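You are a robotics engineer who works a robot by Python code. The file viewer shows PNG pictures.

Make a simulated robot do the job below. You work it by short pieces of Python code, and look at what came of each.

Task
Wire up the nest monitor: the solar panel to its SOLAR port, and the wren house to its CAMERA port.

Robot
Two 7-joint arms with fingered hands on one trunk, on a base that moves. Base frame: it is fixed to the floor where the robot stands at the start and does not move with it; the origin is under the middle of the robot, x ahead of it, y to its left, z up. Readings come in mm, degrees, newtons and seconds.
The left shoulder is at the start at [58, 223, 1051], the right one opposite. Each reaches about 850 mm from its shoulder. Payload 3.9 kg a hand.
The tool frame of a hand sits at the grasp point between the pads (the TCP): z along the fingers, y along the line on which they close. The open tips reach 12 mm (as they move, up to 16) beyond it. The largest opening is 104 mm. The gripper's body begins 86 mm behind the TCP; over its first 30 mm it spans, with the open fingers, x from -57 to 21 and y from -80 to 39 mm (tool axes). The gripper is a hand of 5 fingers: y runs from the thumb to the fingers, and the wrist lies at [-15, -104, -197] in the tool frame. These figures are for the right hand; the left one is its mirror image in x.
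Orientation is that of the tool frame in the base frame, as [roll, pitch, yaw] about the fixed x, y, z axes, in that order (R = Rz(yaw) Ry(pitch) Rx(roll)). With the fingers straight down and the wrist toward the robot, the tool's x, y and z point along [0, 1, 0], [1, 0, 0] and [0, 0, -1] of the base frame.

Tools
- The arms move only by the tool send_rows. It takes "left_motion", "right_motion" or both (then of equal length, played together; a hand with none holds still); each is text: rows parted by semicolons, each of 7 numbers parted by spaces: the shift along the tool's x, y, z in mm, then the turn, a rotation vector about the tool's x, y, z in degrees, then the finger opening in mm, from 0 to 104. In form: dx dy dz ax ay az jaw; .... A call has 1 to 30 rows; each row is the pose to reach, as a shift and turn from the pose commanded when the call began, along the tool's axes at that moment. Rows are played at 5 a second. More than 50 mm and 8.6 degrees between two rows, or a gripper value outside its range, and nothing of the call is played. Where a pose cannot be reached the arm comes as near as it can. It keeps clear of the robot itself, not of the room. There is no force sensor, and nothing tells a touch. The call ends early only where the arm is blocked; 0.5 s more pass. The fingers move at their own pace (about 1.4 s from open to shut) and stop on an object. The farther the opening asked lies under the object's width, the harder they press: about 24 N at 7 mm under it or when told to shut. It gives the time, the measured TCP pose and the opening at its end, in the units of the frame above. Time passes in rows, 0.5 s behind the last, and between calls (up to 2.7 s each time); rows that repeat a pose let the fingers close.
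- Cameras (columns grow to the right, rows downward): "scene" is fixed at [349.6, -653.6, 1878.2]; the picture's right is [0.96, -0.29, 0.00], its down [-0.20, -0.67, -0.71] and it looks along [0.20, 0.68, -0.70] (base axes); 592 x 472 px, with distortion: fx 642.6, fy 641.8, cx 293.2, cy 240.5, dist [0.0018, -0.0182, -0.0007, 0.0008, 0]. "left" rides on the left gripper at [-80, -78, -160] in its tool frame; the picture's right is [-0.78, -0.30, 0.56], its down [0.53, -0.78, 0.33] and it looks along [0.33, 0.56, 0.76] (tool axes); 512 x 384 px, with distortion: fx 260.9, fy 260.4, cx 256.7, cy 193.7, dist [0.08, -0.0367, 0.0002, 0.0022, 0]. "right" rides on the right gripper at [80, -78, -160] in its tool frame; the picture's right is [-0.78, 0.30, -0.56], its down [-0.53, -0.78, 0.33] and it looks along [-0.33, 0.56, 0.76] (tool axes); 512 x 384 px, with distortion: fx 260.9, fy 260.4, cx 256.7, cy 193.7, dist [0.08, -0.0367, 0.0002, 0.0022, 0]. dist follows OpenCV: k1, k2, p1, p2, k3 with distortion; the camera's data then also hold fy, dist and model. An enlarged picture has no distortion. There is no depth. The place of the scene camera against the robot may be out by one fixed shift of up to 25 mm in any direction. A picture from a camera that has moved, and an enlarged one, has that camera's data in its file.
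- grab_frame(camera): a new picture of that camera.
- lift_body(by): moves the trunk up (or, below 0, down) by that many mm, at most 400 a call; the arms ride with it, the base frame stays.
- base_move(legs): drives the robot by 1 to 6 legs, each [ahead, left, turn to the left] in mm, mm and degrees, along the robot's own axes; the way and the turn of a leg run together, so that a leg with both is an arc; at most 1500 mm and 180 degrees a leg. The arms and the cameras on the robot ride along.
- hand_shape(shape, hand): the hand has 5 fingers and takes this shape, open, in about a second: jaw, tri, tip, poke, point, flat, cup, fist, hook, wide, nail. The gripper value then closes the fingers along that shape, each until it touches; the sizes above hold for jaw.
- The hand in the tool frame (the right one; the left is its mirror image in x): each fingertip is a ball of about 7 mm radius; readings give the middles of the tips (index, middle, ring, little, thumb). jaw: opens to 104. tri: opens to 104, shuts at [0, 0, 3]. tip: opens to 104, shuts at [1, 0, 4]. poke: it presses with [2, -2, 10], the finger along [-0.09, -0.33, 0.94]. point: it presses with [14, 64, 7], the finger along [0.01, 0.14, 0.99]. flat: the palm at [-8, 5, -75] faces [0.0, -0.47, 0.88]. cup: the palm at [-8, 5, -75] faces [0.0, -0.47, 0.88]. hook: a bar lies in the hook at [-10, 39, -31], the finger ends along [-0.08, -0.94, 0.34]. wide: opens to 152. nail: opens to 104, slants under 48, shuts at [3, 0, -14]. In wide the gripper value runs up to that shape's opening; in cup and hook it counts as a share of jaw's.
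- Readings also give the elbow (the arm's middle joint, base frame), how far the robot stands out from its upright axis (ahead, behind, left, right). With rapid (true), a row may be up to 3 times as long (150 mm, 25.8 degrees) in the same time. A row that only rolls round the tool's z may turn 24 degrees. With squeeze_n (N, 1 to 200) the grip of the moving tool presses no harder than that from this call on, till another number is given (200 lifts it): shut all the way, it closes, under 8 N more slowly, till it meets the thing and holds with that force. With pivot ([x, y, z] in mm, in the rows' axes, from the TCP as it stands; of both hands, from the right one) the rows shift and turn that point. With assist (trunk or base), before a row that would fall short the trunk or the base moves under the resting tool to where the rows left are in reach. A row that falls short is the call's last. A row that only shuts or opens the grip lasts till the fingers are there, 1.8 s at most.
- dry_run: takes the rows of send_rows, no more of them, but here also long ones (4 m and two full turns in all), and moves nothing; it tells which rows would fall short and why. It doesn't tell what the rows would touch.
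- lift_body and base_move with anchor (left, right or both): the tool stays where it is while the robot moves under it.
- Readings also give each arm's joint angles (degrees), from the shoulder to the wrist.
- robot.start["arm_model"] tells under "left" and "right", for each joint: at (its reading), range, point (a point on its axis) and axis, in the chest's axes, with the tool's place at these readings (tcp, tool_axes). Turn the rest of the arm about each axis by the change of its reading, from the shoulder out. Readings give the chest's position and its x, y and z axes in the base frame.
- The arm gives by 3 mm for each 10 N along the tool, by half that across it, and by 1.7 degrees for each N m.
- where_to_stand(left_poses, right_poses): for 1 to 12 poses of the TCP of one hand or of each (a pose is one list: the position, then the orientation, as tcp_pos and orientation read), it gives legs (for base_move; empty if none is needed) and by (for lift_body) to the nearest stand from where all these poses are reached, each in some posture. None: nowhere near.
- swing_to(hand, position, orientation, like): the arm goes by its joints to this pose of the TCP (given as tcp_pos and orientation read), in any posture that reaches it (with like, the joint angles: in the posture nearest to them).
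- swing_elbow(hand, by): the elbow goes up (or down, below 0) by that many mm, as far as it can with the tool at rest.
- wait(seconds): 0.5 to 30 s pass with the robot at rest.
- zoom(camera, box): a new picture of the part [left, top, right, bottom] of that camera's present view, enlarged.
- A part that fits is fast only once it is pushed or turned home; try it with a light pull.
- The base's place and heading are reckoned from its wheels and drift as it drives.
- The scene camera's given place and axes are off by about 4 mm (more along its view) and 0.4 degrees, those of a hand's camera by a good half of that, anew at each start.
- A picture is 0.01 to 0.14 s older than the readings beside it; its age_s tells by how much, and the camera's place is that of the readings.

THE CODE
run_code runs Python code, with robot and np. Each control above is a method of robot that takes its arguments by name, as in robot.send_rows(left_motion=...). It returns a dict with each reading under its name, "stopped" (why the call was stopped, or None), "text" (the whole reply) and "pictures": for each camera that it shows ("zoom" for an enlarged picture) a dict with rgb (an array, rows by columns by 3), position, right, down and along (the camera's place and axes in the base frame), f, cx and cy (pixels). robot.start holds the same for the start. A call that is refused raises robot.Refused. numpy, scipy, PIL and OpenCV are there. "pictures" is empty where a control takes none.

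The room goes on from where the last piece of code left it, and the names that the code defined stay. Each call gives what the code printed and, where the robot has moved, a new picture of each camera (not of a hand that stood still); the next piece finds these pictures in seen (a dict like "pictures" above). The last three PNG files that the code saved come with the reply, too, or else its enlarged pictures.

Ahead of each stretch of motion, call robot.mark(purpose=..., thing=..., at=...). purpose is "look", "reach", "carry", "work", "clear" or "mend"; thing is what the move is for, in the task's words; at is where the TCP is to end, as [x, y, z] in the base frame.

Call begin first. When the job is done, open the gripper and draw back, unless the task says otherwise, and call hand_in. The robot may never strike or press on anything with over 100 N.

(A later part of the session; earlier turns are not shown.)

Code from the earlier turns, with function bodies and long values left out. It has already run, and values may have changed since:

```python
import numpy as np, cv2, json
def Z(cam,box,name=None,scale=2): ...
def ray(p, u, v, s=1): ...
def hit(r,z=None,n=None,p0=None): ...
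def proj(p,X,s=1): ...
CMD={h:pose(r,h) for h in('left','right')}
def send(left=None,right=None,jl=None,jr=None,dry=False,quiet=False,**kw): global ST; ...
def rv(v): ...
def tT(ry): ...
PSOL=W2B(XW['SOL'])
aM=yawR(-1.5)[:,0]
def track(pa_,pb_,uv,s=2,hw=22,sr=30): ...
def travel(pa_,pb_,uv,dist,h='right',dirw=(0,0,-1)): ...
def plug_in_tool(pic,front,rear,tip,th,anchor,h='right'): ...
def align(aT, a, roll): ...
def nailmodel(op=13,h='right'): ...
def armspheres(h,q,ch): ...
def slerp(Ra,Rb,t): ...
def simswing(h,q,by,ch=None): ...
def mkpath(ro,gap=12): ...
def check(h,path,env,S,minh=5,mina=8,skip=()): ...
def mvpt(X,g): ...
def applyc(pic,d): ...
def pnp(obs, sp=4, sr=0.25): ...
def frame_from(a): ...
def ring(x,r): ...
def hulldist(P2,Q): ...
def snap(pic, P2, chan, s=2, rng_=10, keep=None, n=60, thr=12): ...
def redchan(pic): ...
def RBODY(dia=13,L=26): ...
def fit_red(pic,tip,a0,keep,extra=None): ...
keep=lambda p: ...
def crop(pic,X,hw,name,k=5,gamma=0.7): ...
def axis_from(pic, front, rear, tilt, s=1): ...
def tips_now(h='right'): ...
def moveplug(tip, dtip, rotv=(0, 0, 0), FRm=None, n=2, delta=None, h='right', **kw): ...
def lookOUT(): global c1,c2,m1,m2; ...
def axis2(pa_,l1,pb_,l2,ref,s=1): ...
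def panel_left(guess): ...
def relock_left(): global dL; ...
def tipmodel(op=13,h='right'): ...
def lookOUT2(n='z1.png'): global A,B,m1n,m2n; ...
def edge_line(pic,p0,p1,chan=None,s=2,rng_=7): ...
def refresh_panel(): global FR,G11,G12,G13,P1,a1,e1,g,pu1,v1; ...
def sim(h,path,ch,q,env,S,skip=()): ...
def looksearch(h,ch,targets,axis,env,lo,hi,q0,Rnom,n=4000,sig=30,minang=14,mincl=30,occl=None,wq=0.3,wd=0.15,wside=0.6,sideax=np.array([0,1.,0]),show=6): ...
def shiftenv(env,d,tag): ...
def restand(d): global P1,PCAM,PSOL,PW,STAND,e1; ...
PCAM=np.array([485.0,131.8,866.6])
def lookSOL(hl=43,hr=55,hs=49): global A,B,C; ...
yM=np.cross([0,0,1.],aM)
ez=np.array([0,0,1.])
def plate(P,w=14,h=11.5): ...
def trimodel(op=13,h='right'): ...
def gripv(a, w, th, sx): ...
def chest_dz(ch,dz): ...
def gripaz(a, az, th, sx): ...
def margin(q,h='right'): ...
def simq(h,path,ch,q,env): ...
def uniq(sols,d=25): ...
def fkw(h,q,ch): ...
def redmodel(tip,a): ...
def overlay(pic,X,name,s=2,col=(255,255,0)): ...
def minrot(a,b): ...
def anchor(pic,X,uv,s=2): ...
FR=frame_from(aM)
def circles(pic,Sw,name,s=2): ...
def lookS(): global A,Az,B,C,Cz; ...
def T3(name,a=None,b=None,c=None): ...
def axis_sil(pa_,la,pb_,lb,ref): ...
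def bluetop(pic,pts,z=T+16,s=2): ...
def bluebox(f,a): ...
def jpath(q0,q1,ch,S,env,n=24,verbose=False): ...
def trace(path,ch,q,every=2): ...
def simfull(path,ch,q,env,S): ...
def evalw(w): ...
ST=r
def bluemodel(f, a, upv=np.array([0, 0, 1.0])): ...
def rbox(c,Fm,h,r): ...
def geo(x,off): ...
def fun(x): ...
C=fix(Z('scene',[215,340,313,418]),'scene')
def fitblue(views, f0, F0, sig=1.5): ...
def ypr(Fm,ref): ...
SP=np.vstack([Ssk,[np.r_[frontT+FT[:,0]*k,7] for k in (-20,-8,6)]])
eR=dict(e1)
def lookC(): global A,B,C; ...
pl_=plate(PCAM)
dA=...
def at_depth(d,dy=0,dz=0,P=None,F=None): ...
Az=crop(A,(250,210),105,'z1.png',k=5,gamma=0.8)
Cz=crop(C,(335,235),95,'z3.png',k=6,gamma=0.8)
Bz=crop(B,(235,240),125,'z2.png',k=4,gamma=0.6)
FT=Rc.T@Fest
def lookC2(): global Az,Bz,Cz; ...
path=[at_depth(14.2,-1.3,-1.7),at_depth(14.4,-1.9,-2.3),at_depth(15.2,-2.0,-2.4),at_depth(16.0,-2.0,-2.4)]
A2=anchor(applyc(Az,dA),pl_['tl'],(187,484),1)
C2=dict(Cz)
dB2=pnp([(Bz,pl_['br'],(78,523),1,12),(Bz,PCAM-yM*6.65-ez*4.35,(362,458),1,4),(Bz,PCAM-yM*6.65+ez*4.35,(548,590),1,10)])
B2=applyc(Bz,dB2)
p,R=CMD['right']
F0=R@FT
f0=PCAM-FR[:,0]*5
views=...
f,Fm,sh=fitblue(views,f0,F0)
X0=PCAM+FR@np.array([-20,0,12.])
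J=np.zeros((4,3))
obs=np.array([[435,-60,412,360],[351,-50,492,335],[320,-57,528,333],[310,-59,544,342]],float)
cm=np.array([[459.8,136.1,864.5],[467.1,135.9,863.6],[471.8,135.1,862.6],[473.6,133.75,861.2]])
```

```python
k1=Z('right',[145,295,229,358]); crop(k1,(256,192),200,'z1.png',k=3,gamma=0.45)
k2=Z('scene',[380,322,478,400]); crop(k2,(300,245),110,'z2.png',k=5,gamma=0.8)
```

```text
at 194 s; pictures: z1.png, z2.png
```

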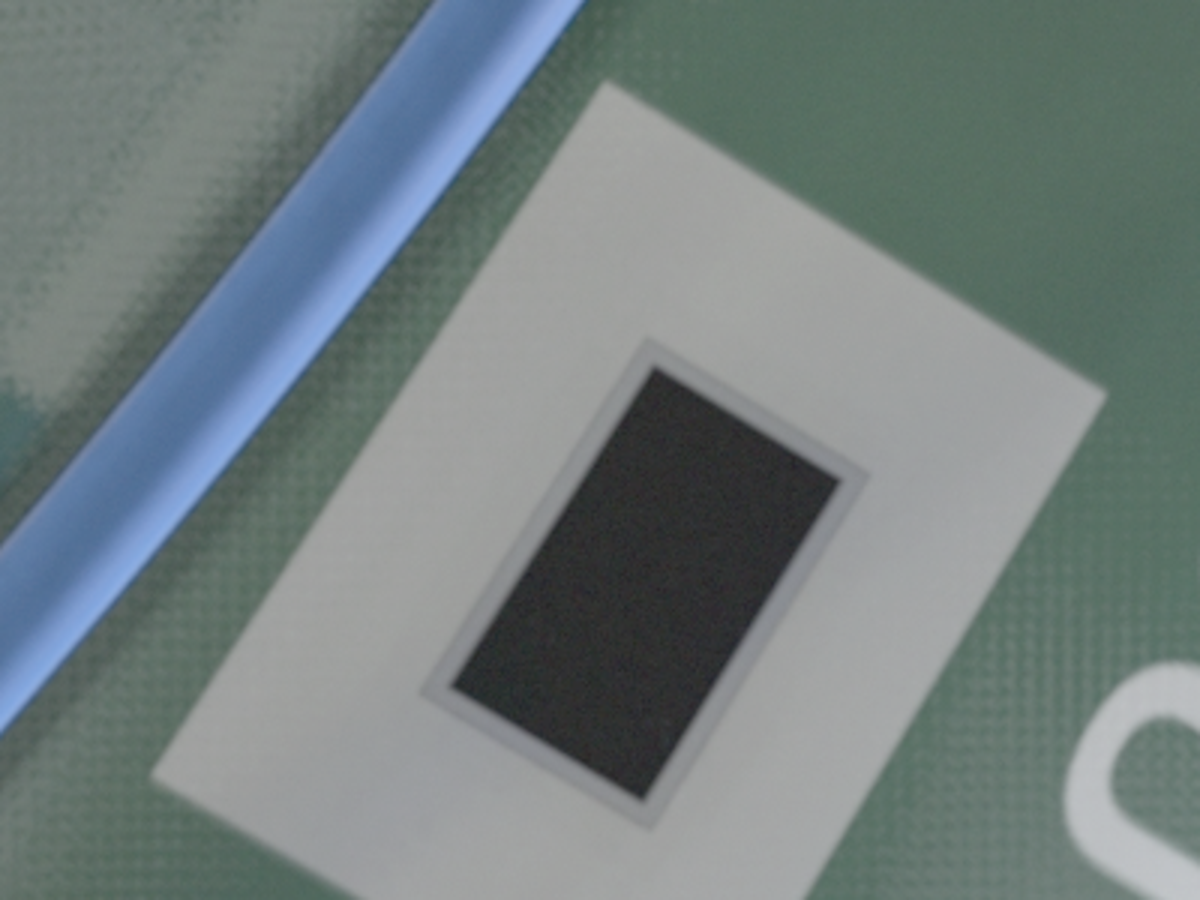

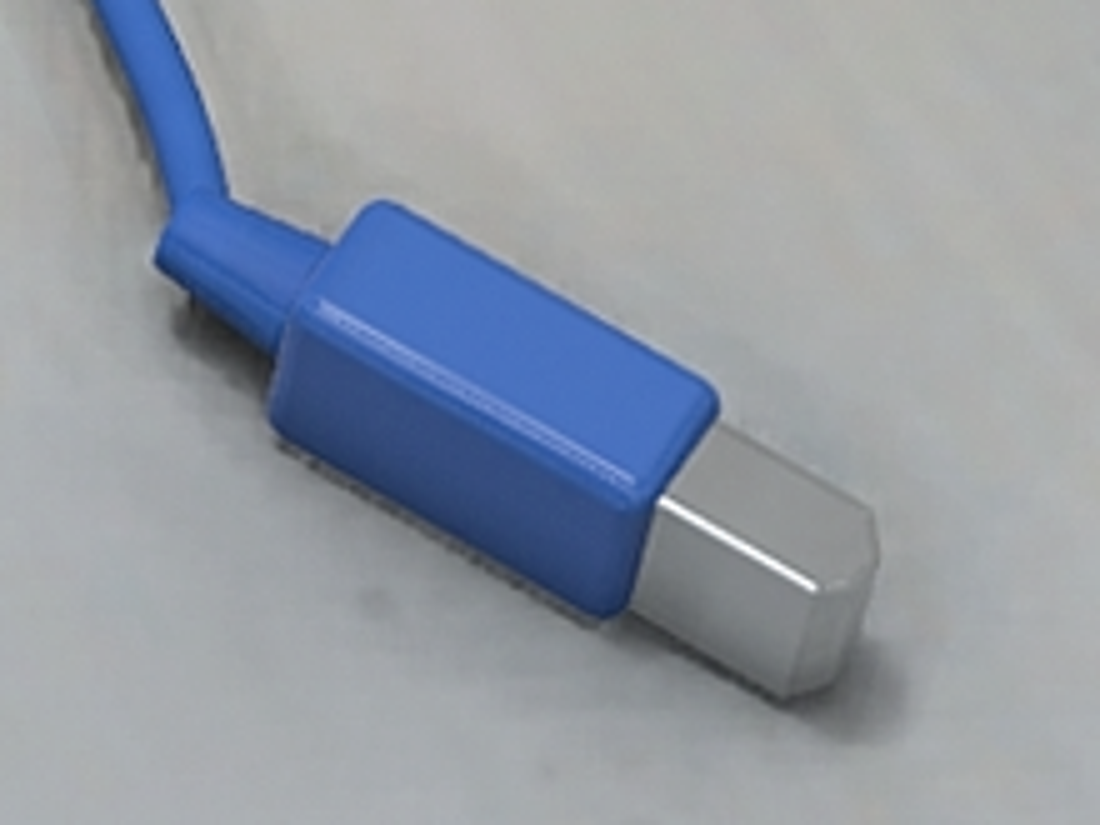

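```python
path=[at_depth(16,-1.8,-0.9),at_depth(16.2,-0.3,-0.3),at_depth(16.6,-0.2,-1.4),at_depth(17.0,-1.3,-1.3),at_depth(17.5,-0.9,-0.9)]
r=send(right=path)
lookC2(); print(ST['right_fingertips'])
```

```text
right t 195.4 pos [468.8 138.2 862.7] err [-6.31  3.39  0.01] ang err [0.04 0.41 0.05] open 0.7 q [52.2, 26.1, -101.7, 115.3, -37.7, -76.9, 4.2] elbow [277.7, -194.3, 971.5]
["right joints allow a turn about the tool's z of: [140.0, -150.0]"]
[[7.6, -0.5, 2.2], [-8.2, -1.4, -57.2], [-24.2, -4.9, -64.8], [-37.7, -4.2, -71.2], [-10.9, -2.4, -1.0]]
at 195 s; pictures: scene, z1.png, z3.png, z2.png
```

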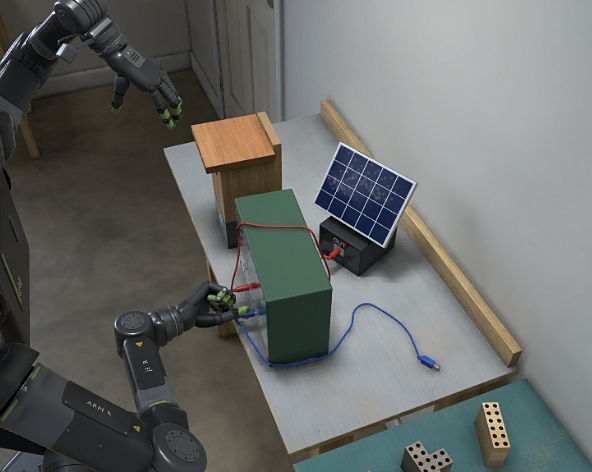

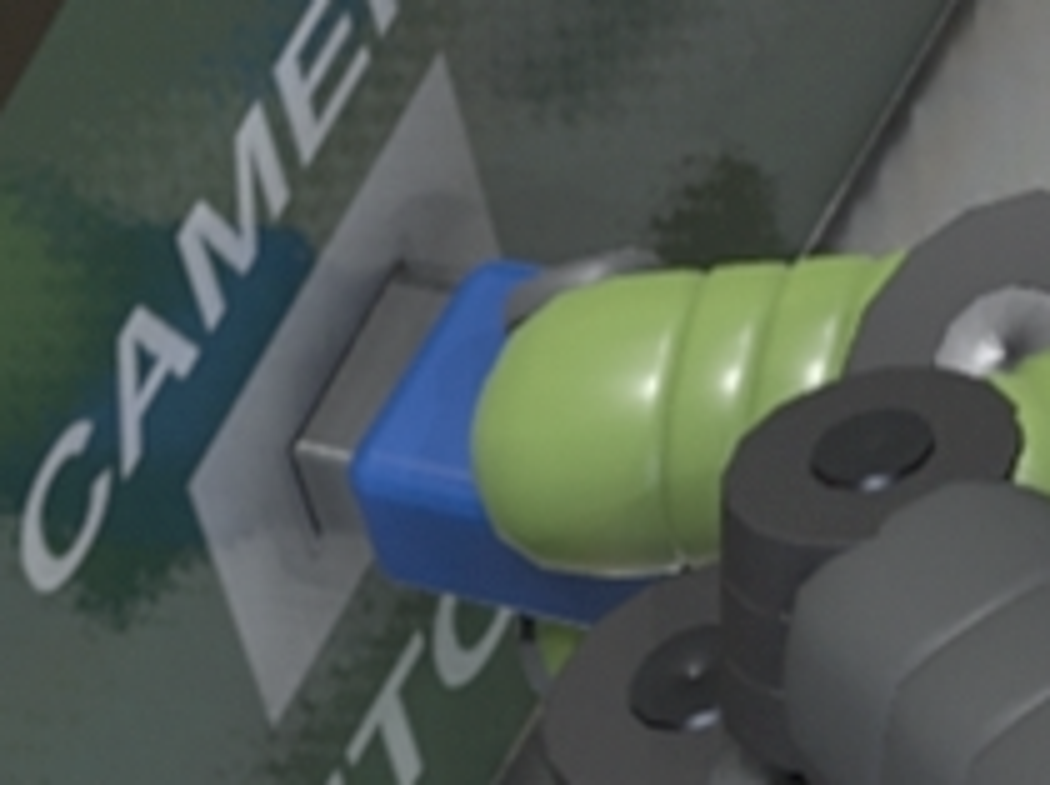

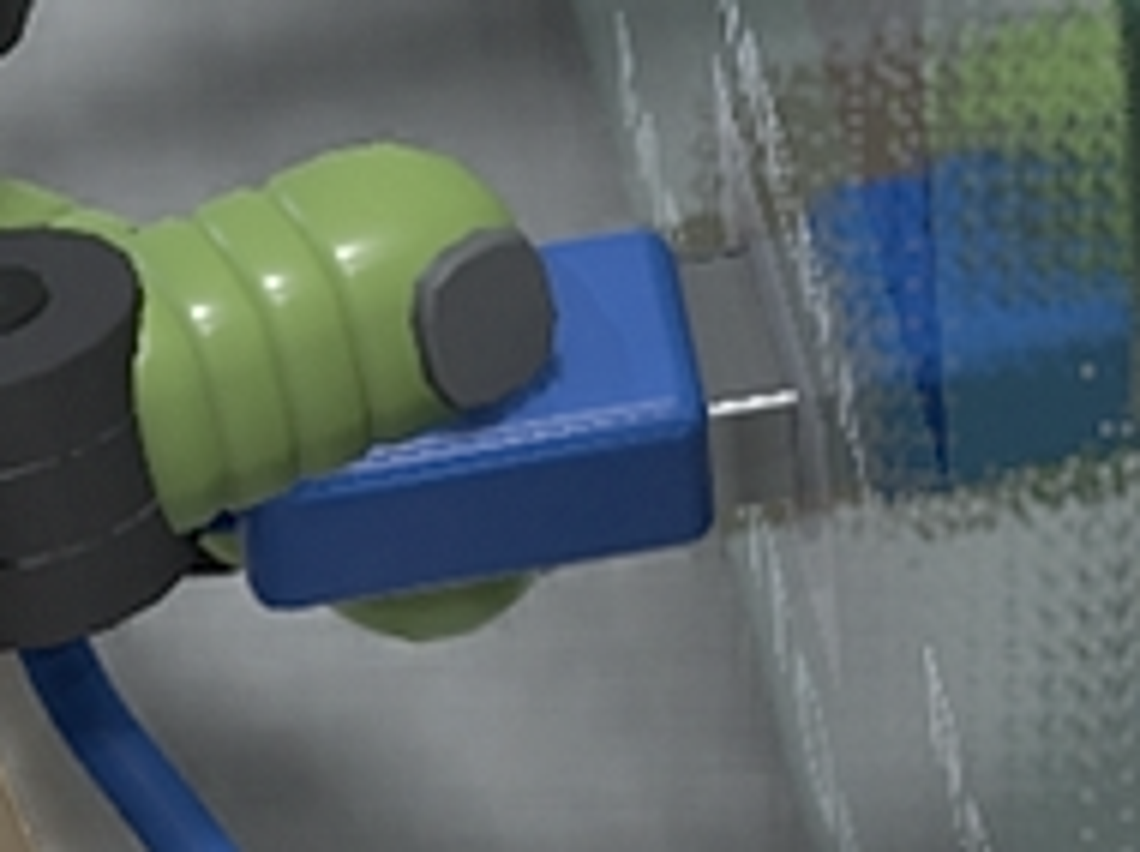

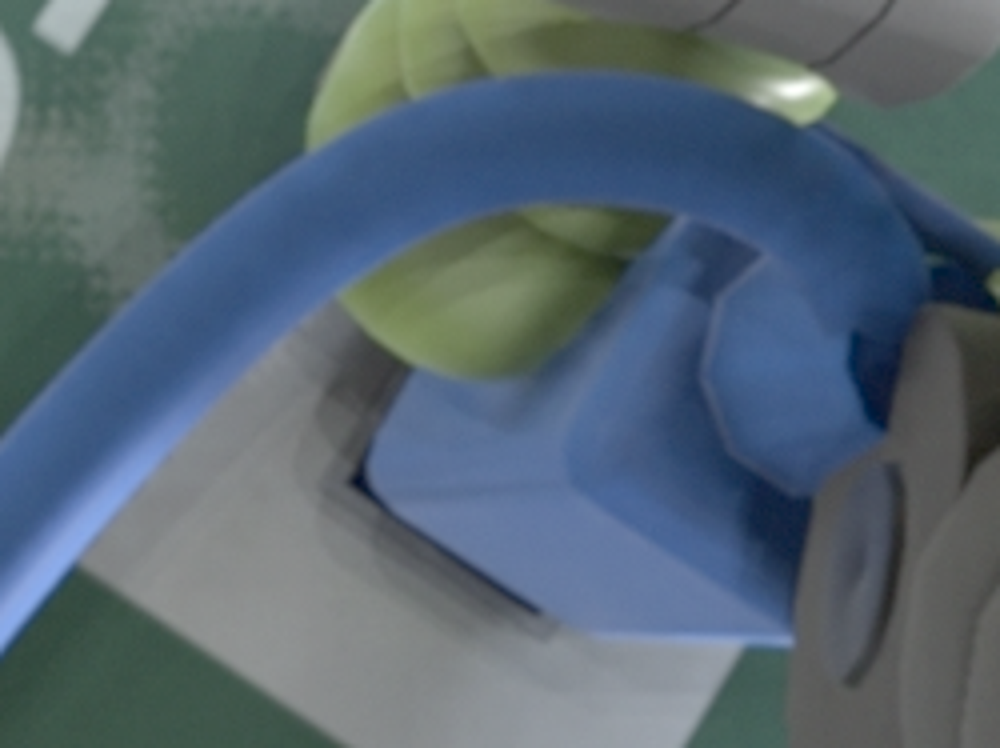

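```python
path=[at_depth(17.5,-2.0,-2.0),at_depth(17.5,-3.0,-2.9),at_depth(17.8,-3.6,-3.2),at_depth(18.2,-3.8,-3.3)]
r=send(right=path)
lookC2(); print(ST['right_fingertips'])
```

```text
right t 196.4 pos [468.7 136.5 862.1] err [-7.03  4.61  1.81] ang err [0.03 0.29 0.45] open 0.8 q [52.1, 26.5, -101.7, 115.4, -38.0, -76.4, 4.5] elbow [277.9, -199.1, 971.5]
["right joints allow a turn about the tool's z of: [140.0, -150.0]"]
[[7.6, -0.5, 2.2], [-8.2, -1.4, -57.2], [-24.2, -4.9, -64.8], [-37.7, -4.2, -71.2], [-11.4, -1.6, -1.6]]
at 196 s; pictures: scene, z1.png, z3.png, z2.png
```

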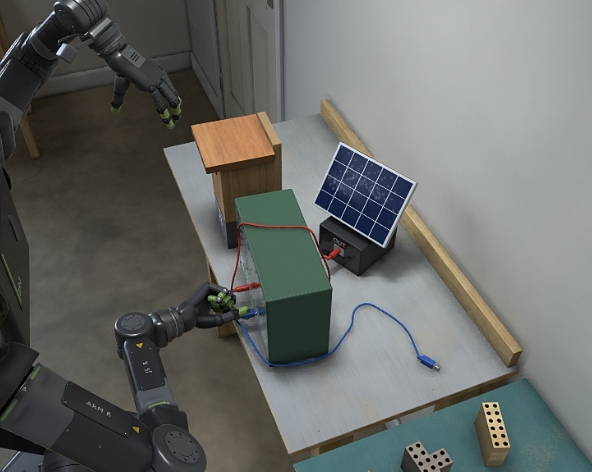

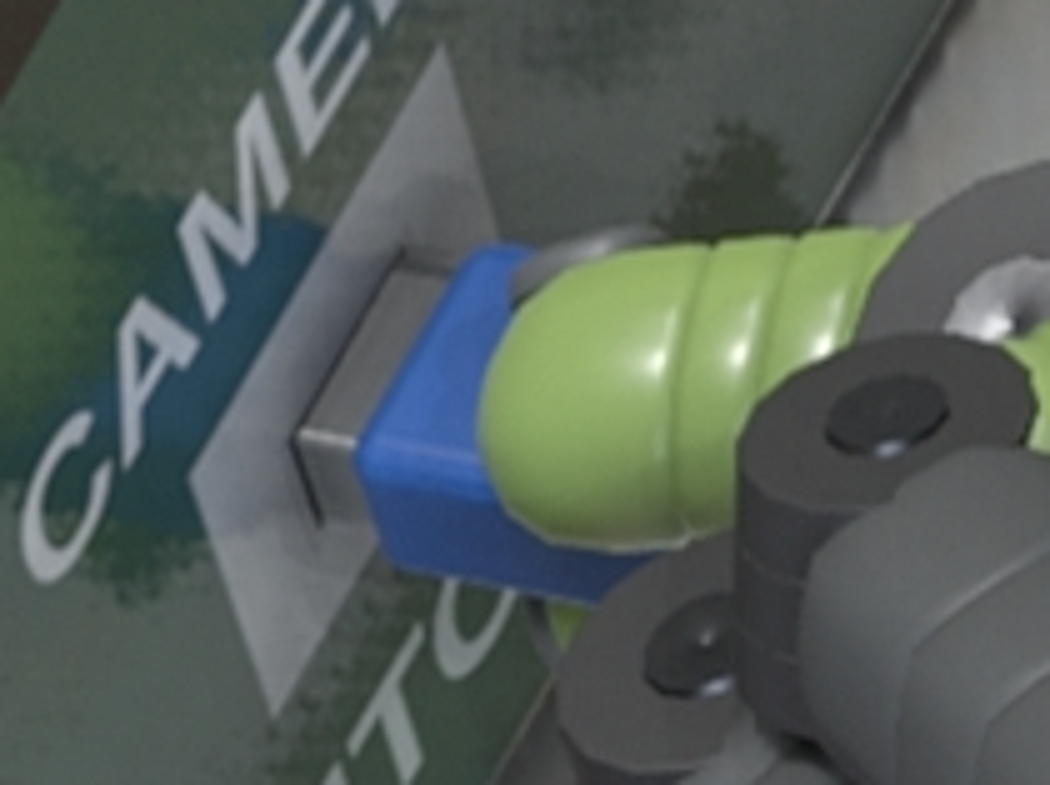

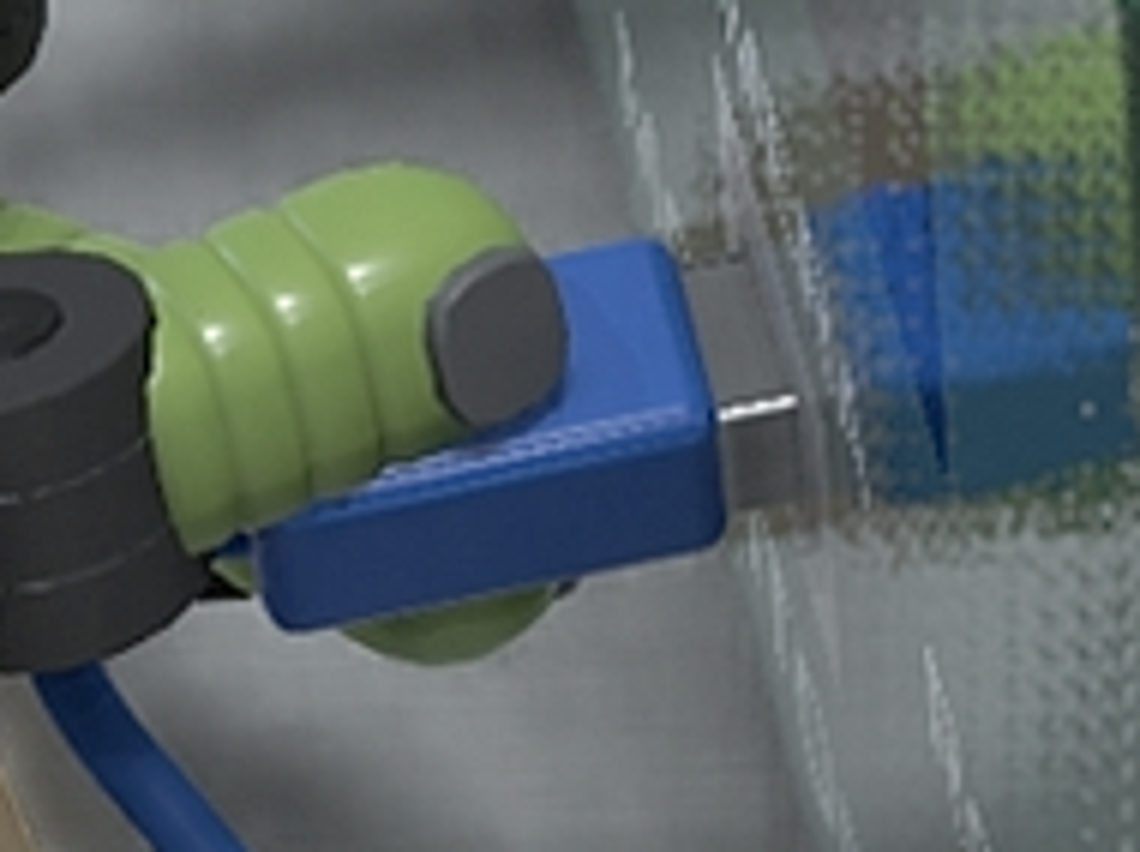

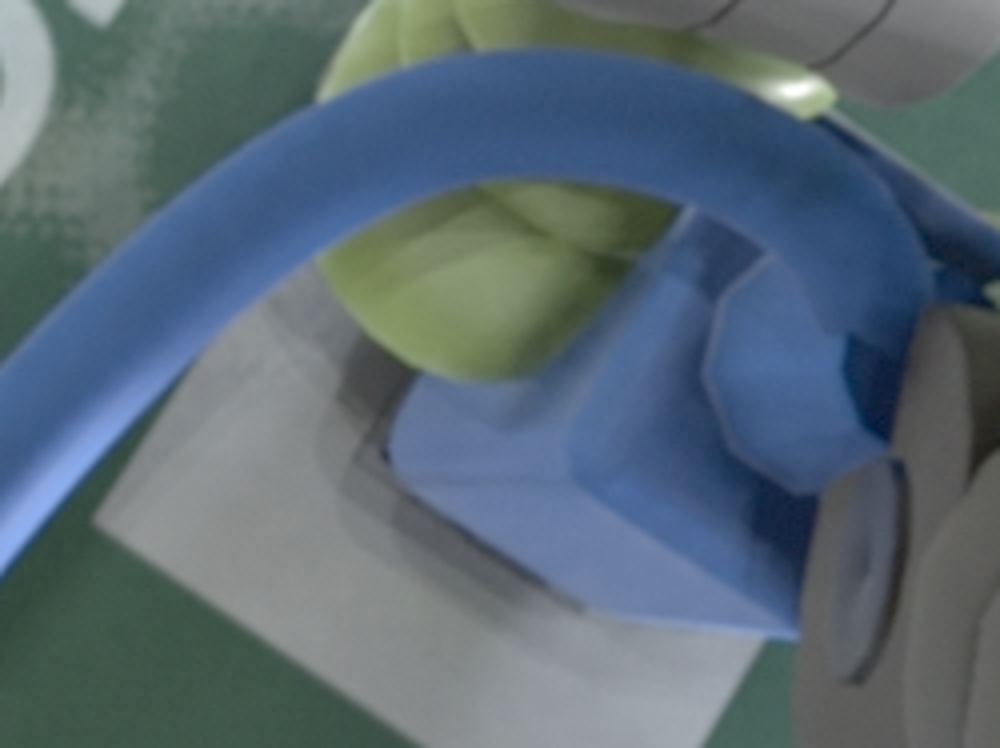

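```python
from scipy.ndimage import map_coordinates, gaussian_filter
def edge_ang(pic,p0,p1,w=14,ch=None):
    im=pic['rgb'].astype(float); g=gaussian_filter(im.mean(2) if ch is None else im@np.array(ch),2.5)
    p0=np.array(p0,float);p1=np.array(p1,float);d=(p1-p0)/np.linalg.norm(p1-p0);n=np.array([-d[1],d[0]]);P=[]
    for t in np.linspace(0,1,25):
        s=np.arange(-w,w+.1,.25);Q=p0+(p1-p0)*t+s[:,None]*n;v=map_coordinates(g,[Q[:,1],Q[:,0]],order=3);k=np.argmax(np.abs(np.gradient(v)));P.append(Q[k])
    P=np.array(P);vx,vy,x0,y0=cv2.fitLine(P.astype(np.float32),cv2.DIST_HUBER,0,.01,.01).ravel();dd=np.array([vx,vy]);c=np.array([x0,y0])
    return c+dd*((p0-c)@dd),c+dd*((p1-c)@dd)
def rollof(pic,e):
    X=[hit(ray(pic,*u),n=aM,p0=PCAM) for u in e]; v=FR.T@(X[1]-X[0]); return np.degrees(np.arctan2(-v[1],v[2])).round(1)
for nm,a,b,ch in (('plate',(115,537),(390,725),None),('plug front',(430,510),(570,600),(-1,0,1)),('plug rear',(610,505),(760,612),None)):
    e=edge_ang(Bz,a,b,ch=ch); print(nm,np.round(e),rollof(Bz,e))
kk=Z('right',[205,220,290,284]); crop(kk,(256,192),200,'z2.png',k=3,gamma=0.6)
```

```text
plate [[114. 538.]
 [390. 725.]] 0.1
plug front [[430. 510.]
 [571. 598.]] -2.3
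plug rear [[608. 509.]
 [763. 607.]] -2.0
at 196 s; pictures: z2.png
```

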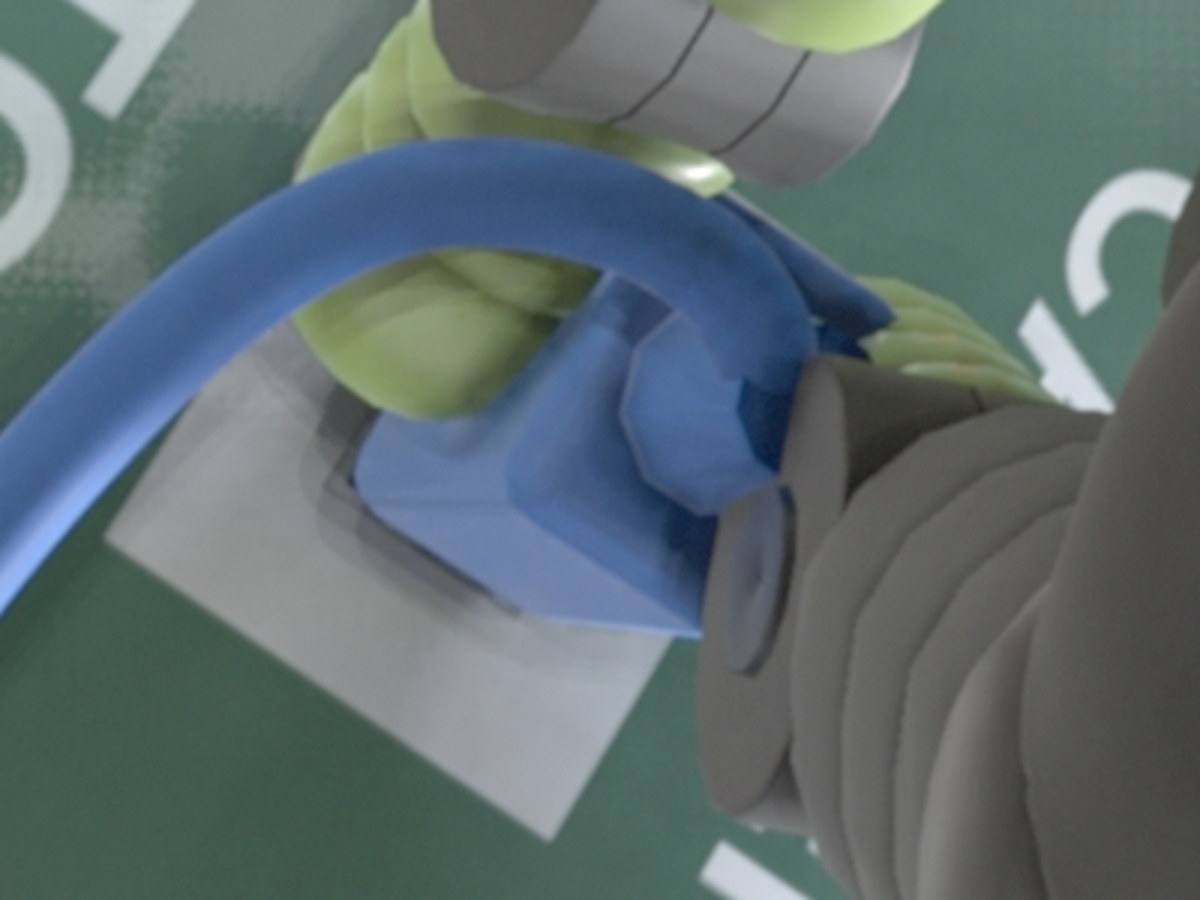

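```python
def at_d(d,dy,dz,roll,piv=(0,-2.5,-1.5)):
    p,R=at_depth(d,dy,dz); Q=rv(aM*roll); c=PCAM+FR@np.array([0,dy,dz])
    return (c+Q@(p-c),Q@R)
path=[at_d(18,-3.4,-2.9,1.5),at_d(18,-3.1,-2.5,3.5),at_d(18.2,-3.0,-2.3,5.0),at_d(18.4,-3.0,-2.3,5.5)]
check('right',path,eR,SP,skip=('monitor',))
r=send(right=path)
lookC2(); print(ST['right_fingertips'])
```

```text
check right False n 4 ik True hand (1.3, 'redcable', [-10.0, 30.0, -62.0], 0) arm (149.8, 'redcable', 0) margin 30 torso 86.0 q_end [  51.   28. -101.  114.  -41.  -74.   11.] elbow [ 268. -203.  972.]
right t 197.6 pos [471.5 135.1 863.7] err [-4.46  2.13  2.29] ang err [0.02 0.34 0.19] open 0.7 q [51.6, 27.1, -101.6, 114.9, -40.6, -75.2, 10.4] elbow [271.1, -201.4, 968.9]
["right joints allow a turn about the tool's z of: [140.0, -160.0]"]
[[8.1, -1.4, 2.3], [-8.2, -1.4, -57.2], [-24.2, -4.9, -64.8], [-37.7, -4.2, -71.2], [-10.6, -0.5, -2.5]]
at 198 s; pictures: scene, right, z1.png, z3.png, z2.png
```

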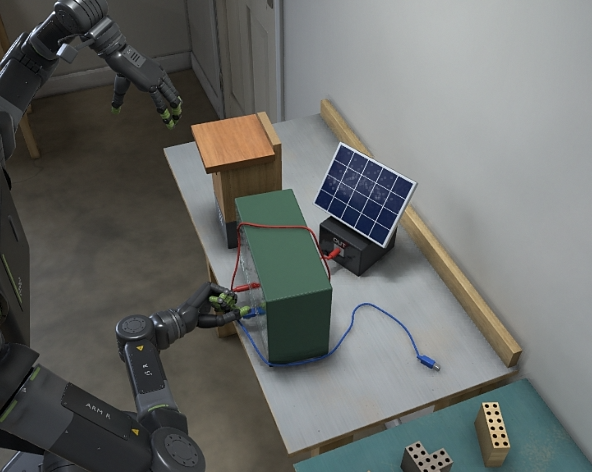

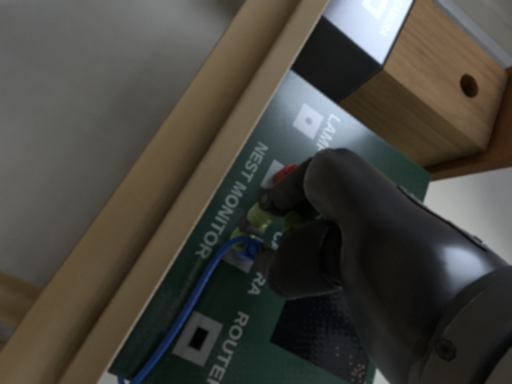

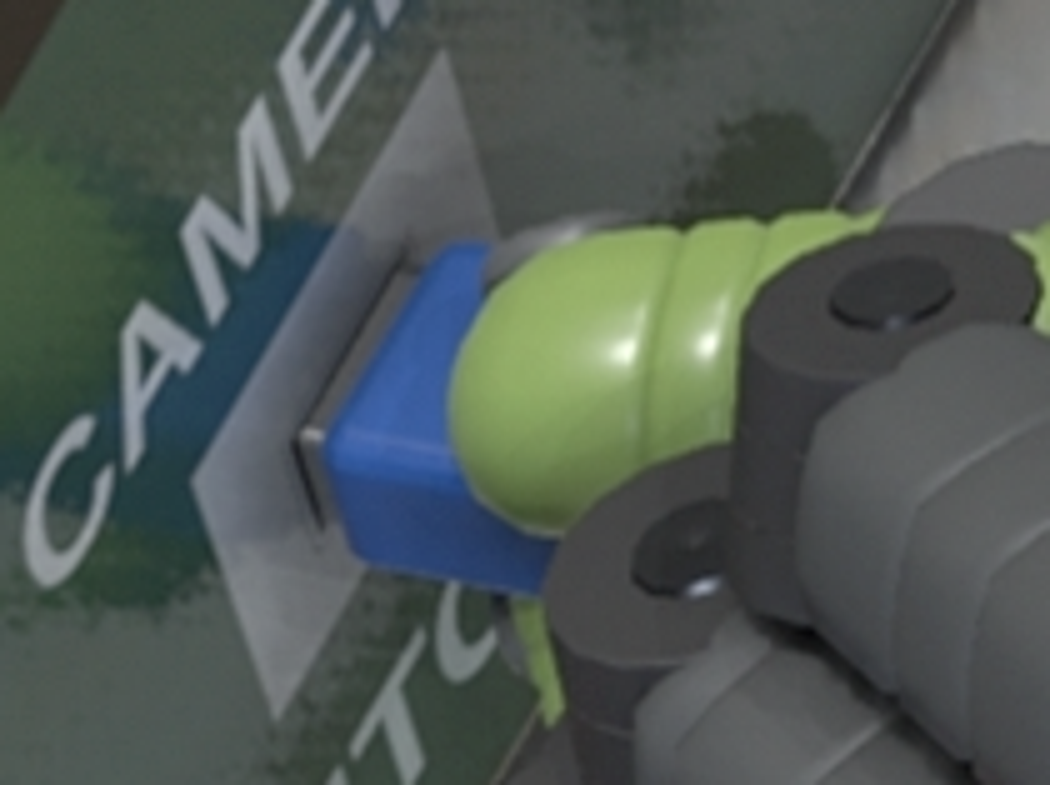

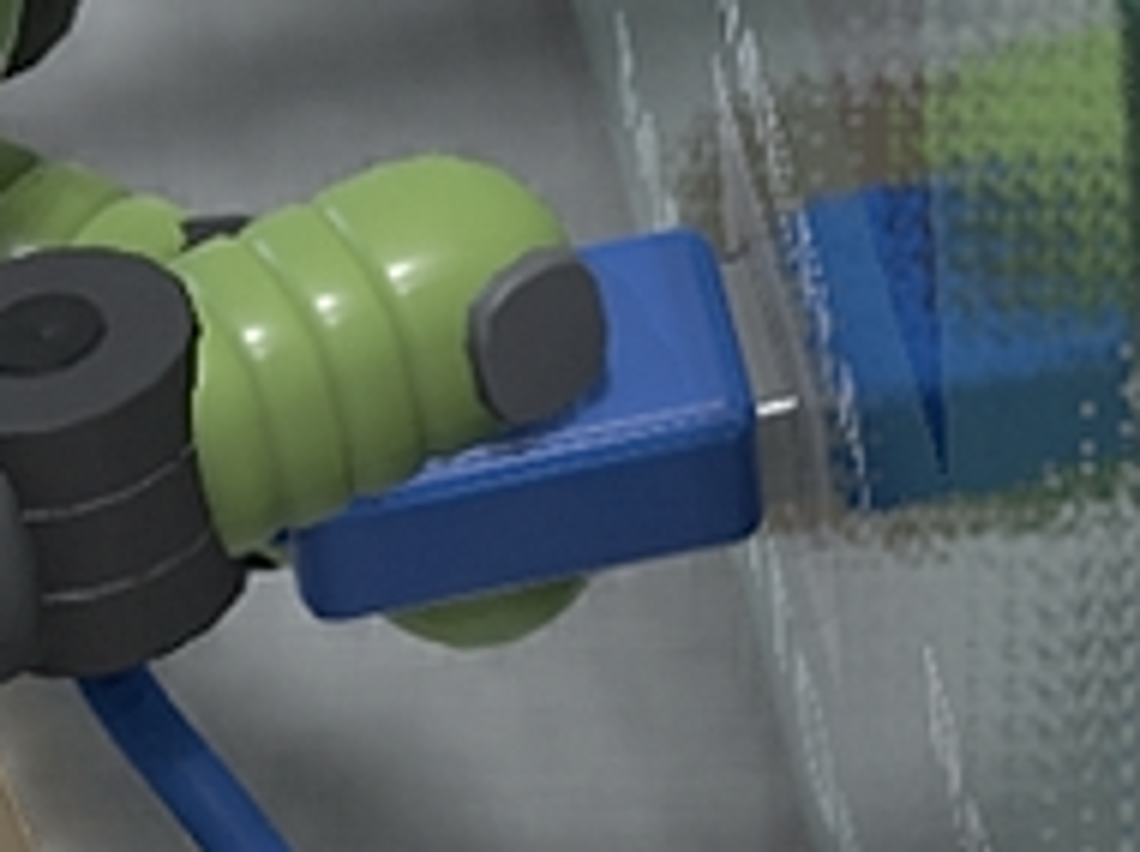

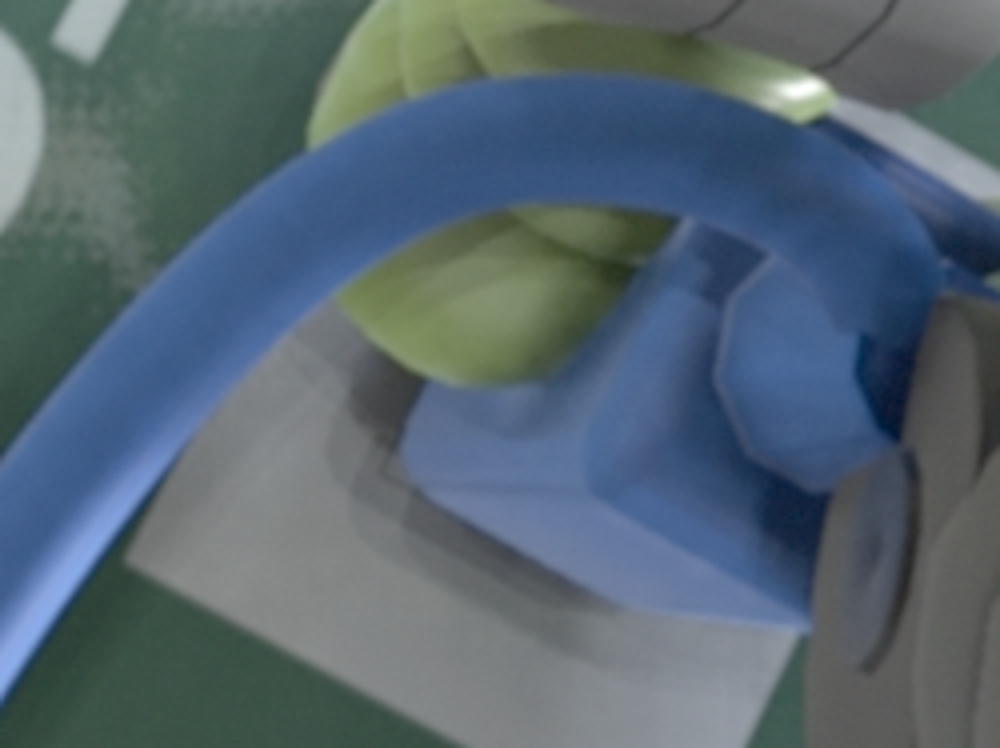

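```python
for nm,a,b,ch in (('plate',(150,575),(420,722),None),('plug front',(445,505),(590,592),(-1,0,1)),('plug rear',(630,517),(780,608),None)):
    e=edge_ang(Bz,a,b,ch=ch); print(nm,np.round(e),rollof(Bz,e))
path=[at_d(18.6,-2.7,-2.0,7),at_d(19.2,-2.6,-1.9,8.5),at_d(19.9,-2.6,-1.9,9.5),at_d(20.5,-2.6,-1.9,9.5)]
r=send(right=path)
lookC2(); print(ST['right_fingertips'])
```

```text
plate [[149. 576.]
 [419. 723.]] 0.2
plug front [[442. 511.]
 [589. 594.]] 0.4
plug rear [[629. 518.]
 [782. 604.]] 0.3
right t 198.5 pos [471.5 134.9 863. ] err [-6.58  1.39  1.08] ang err [-0.04  0.24  0.02] open 0.8 q [50.6, 27.7, -100.8, 114.5, -43.1, -74.0, 14.5] elbow [266.9, -204.8, 972.9]
["right joints allow a turn about the tool's z of: [140.0, -160.0]"]
[[8.1, -1.4, 2.3], [-8.2, -1.4, -57.2], [-24.2, -4.9, -64.8], [-37.7, -4.2, -71.2], [-11.3, -0.5, -1.9]]
at 199 s; pictures: scene, right, z1.png, z3.png, z2.png
```

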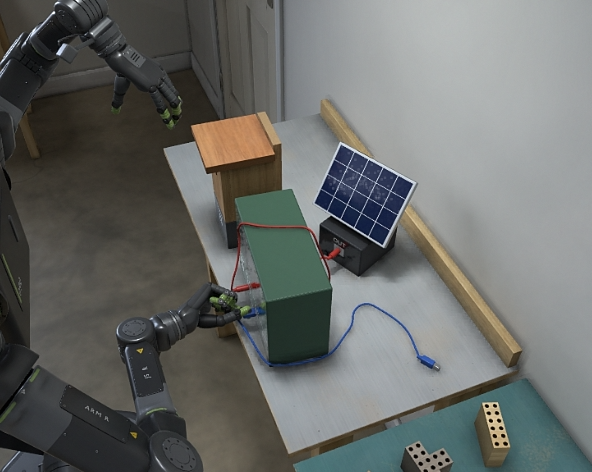

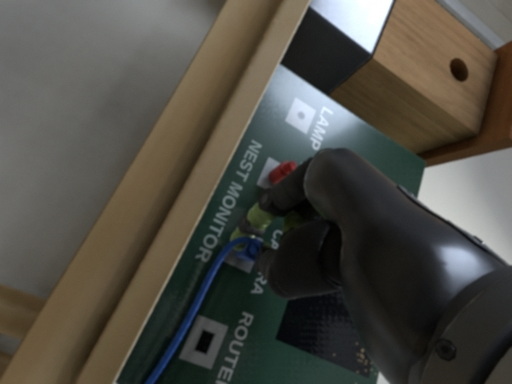

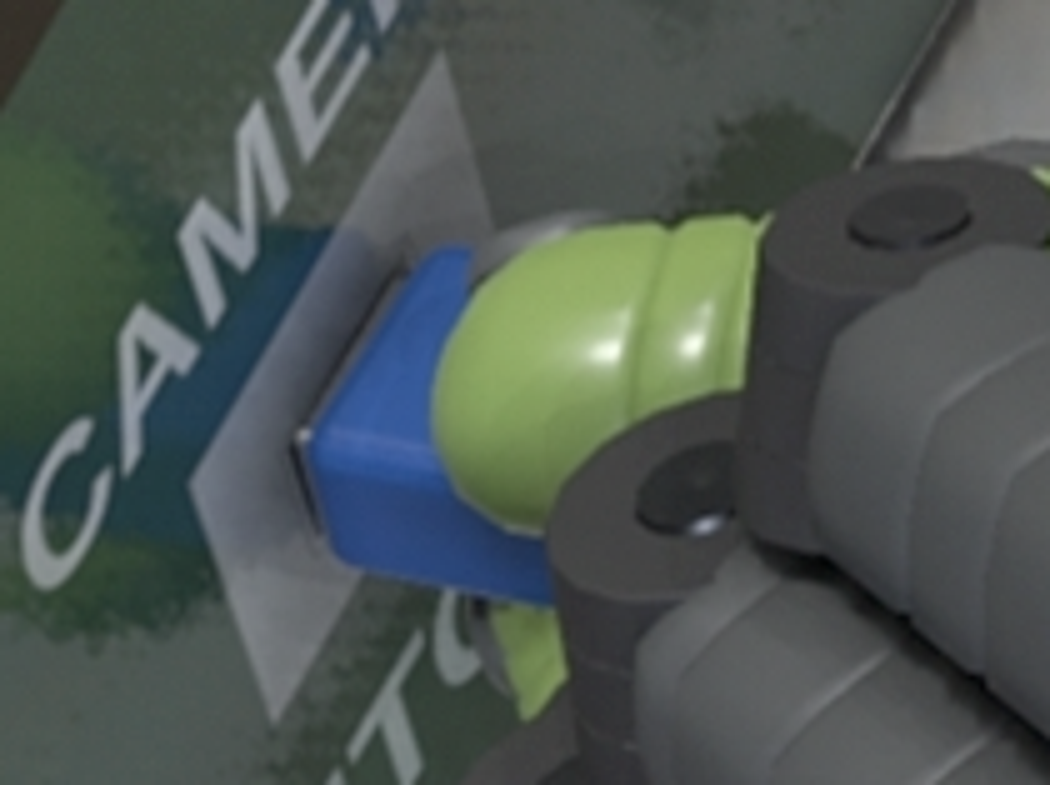

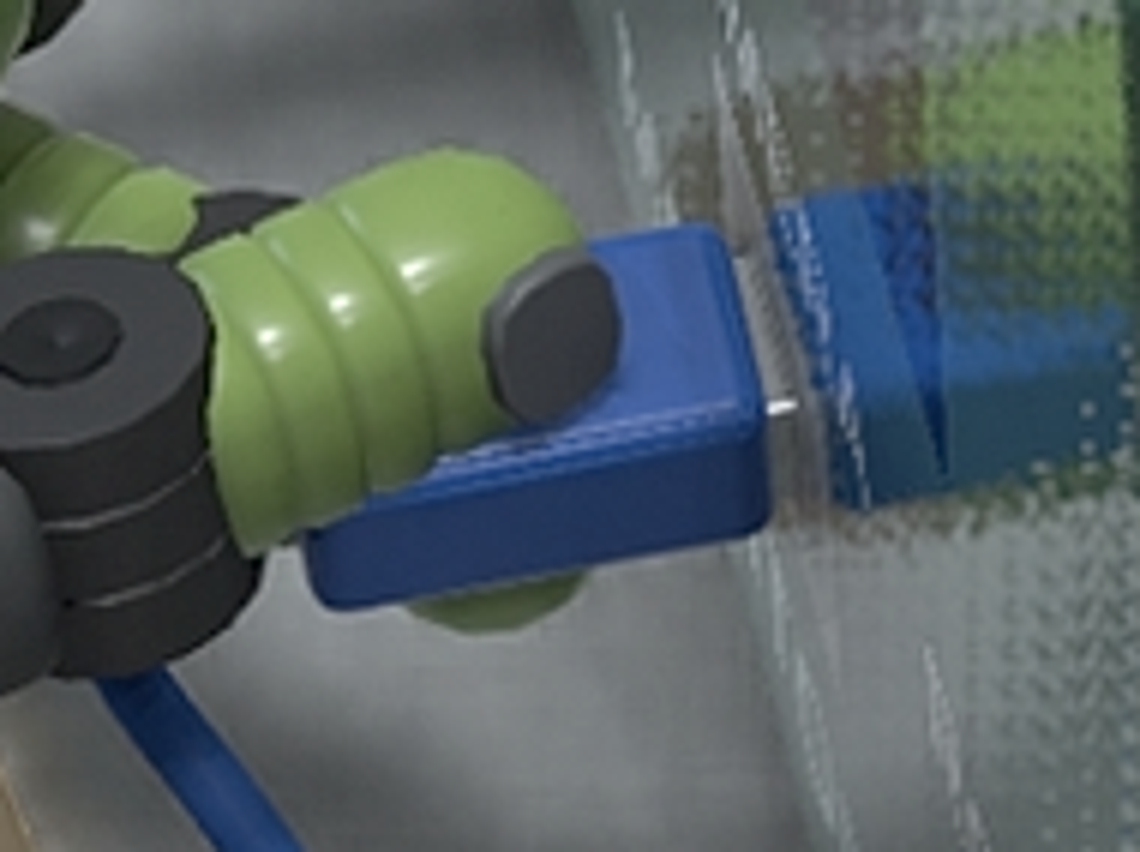

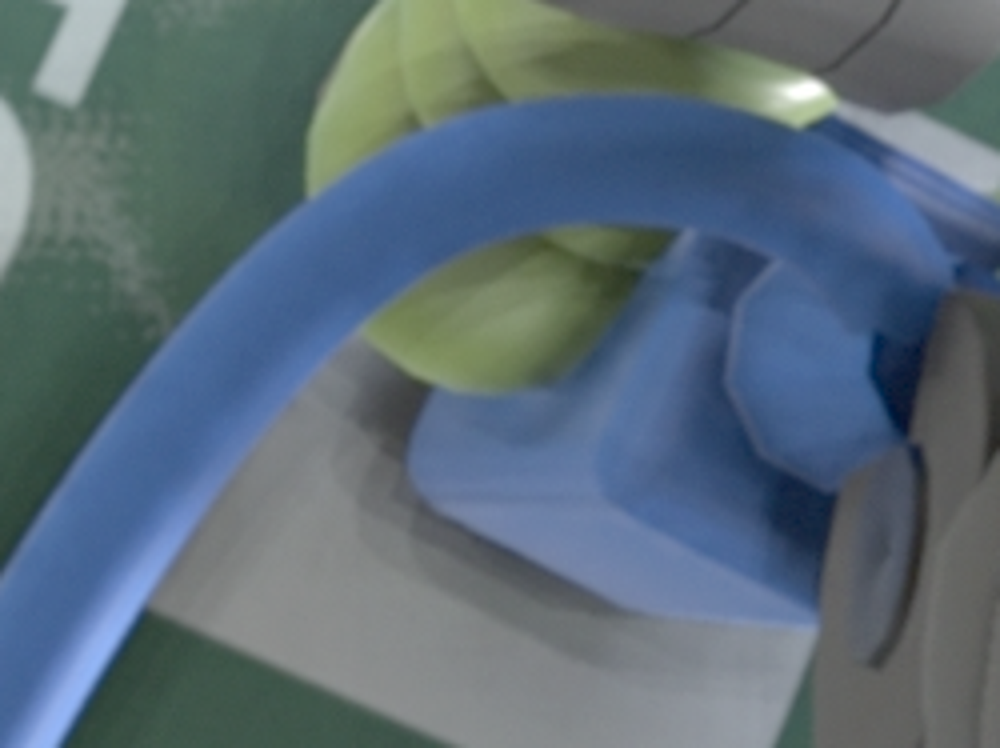

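```python
path=[at_d(20.5,-2.9,-2.0,7.5),at_d(20.6,-3.3,-2.1,6.0),at_d(21.0,-3.6,-2.1,5.2),at_d(21.4,-3.5,-2.1,5.5)]
r=send(right=path)
lookC2(); print(ST['right_fingertips'])
```

```text
right t 199.4 pos [472.4 135.  862.4] err [-6.55  2.61  0.79] ang err [0.09 0.23 0.18] open 0.8 q [51.4, 27.4, -101.1, 114.7, -40.8, -74.7, 10.5] elbow [271.1, -201.8, 970.4]
["right joints allow a turn about the tool's z of: [140.0, -160.0]"]
[[8.1, -1.4, 2.3], [-8.2, -1.4, -57.2], [-24.2, -4.9, -64.8], [-37.7, -4.2, -71.2], [-11.1, -0.8, -2.8]]
at 199 s; pictures: scene, right, z1.png, z3.png, z2.png
```

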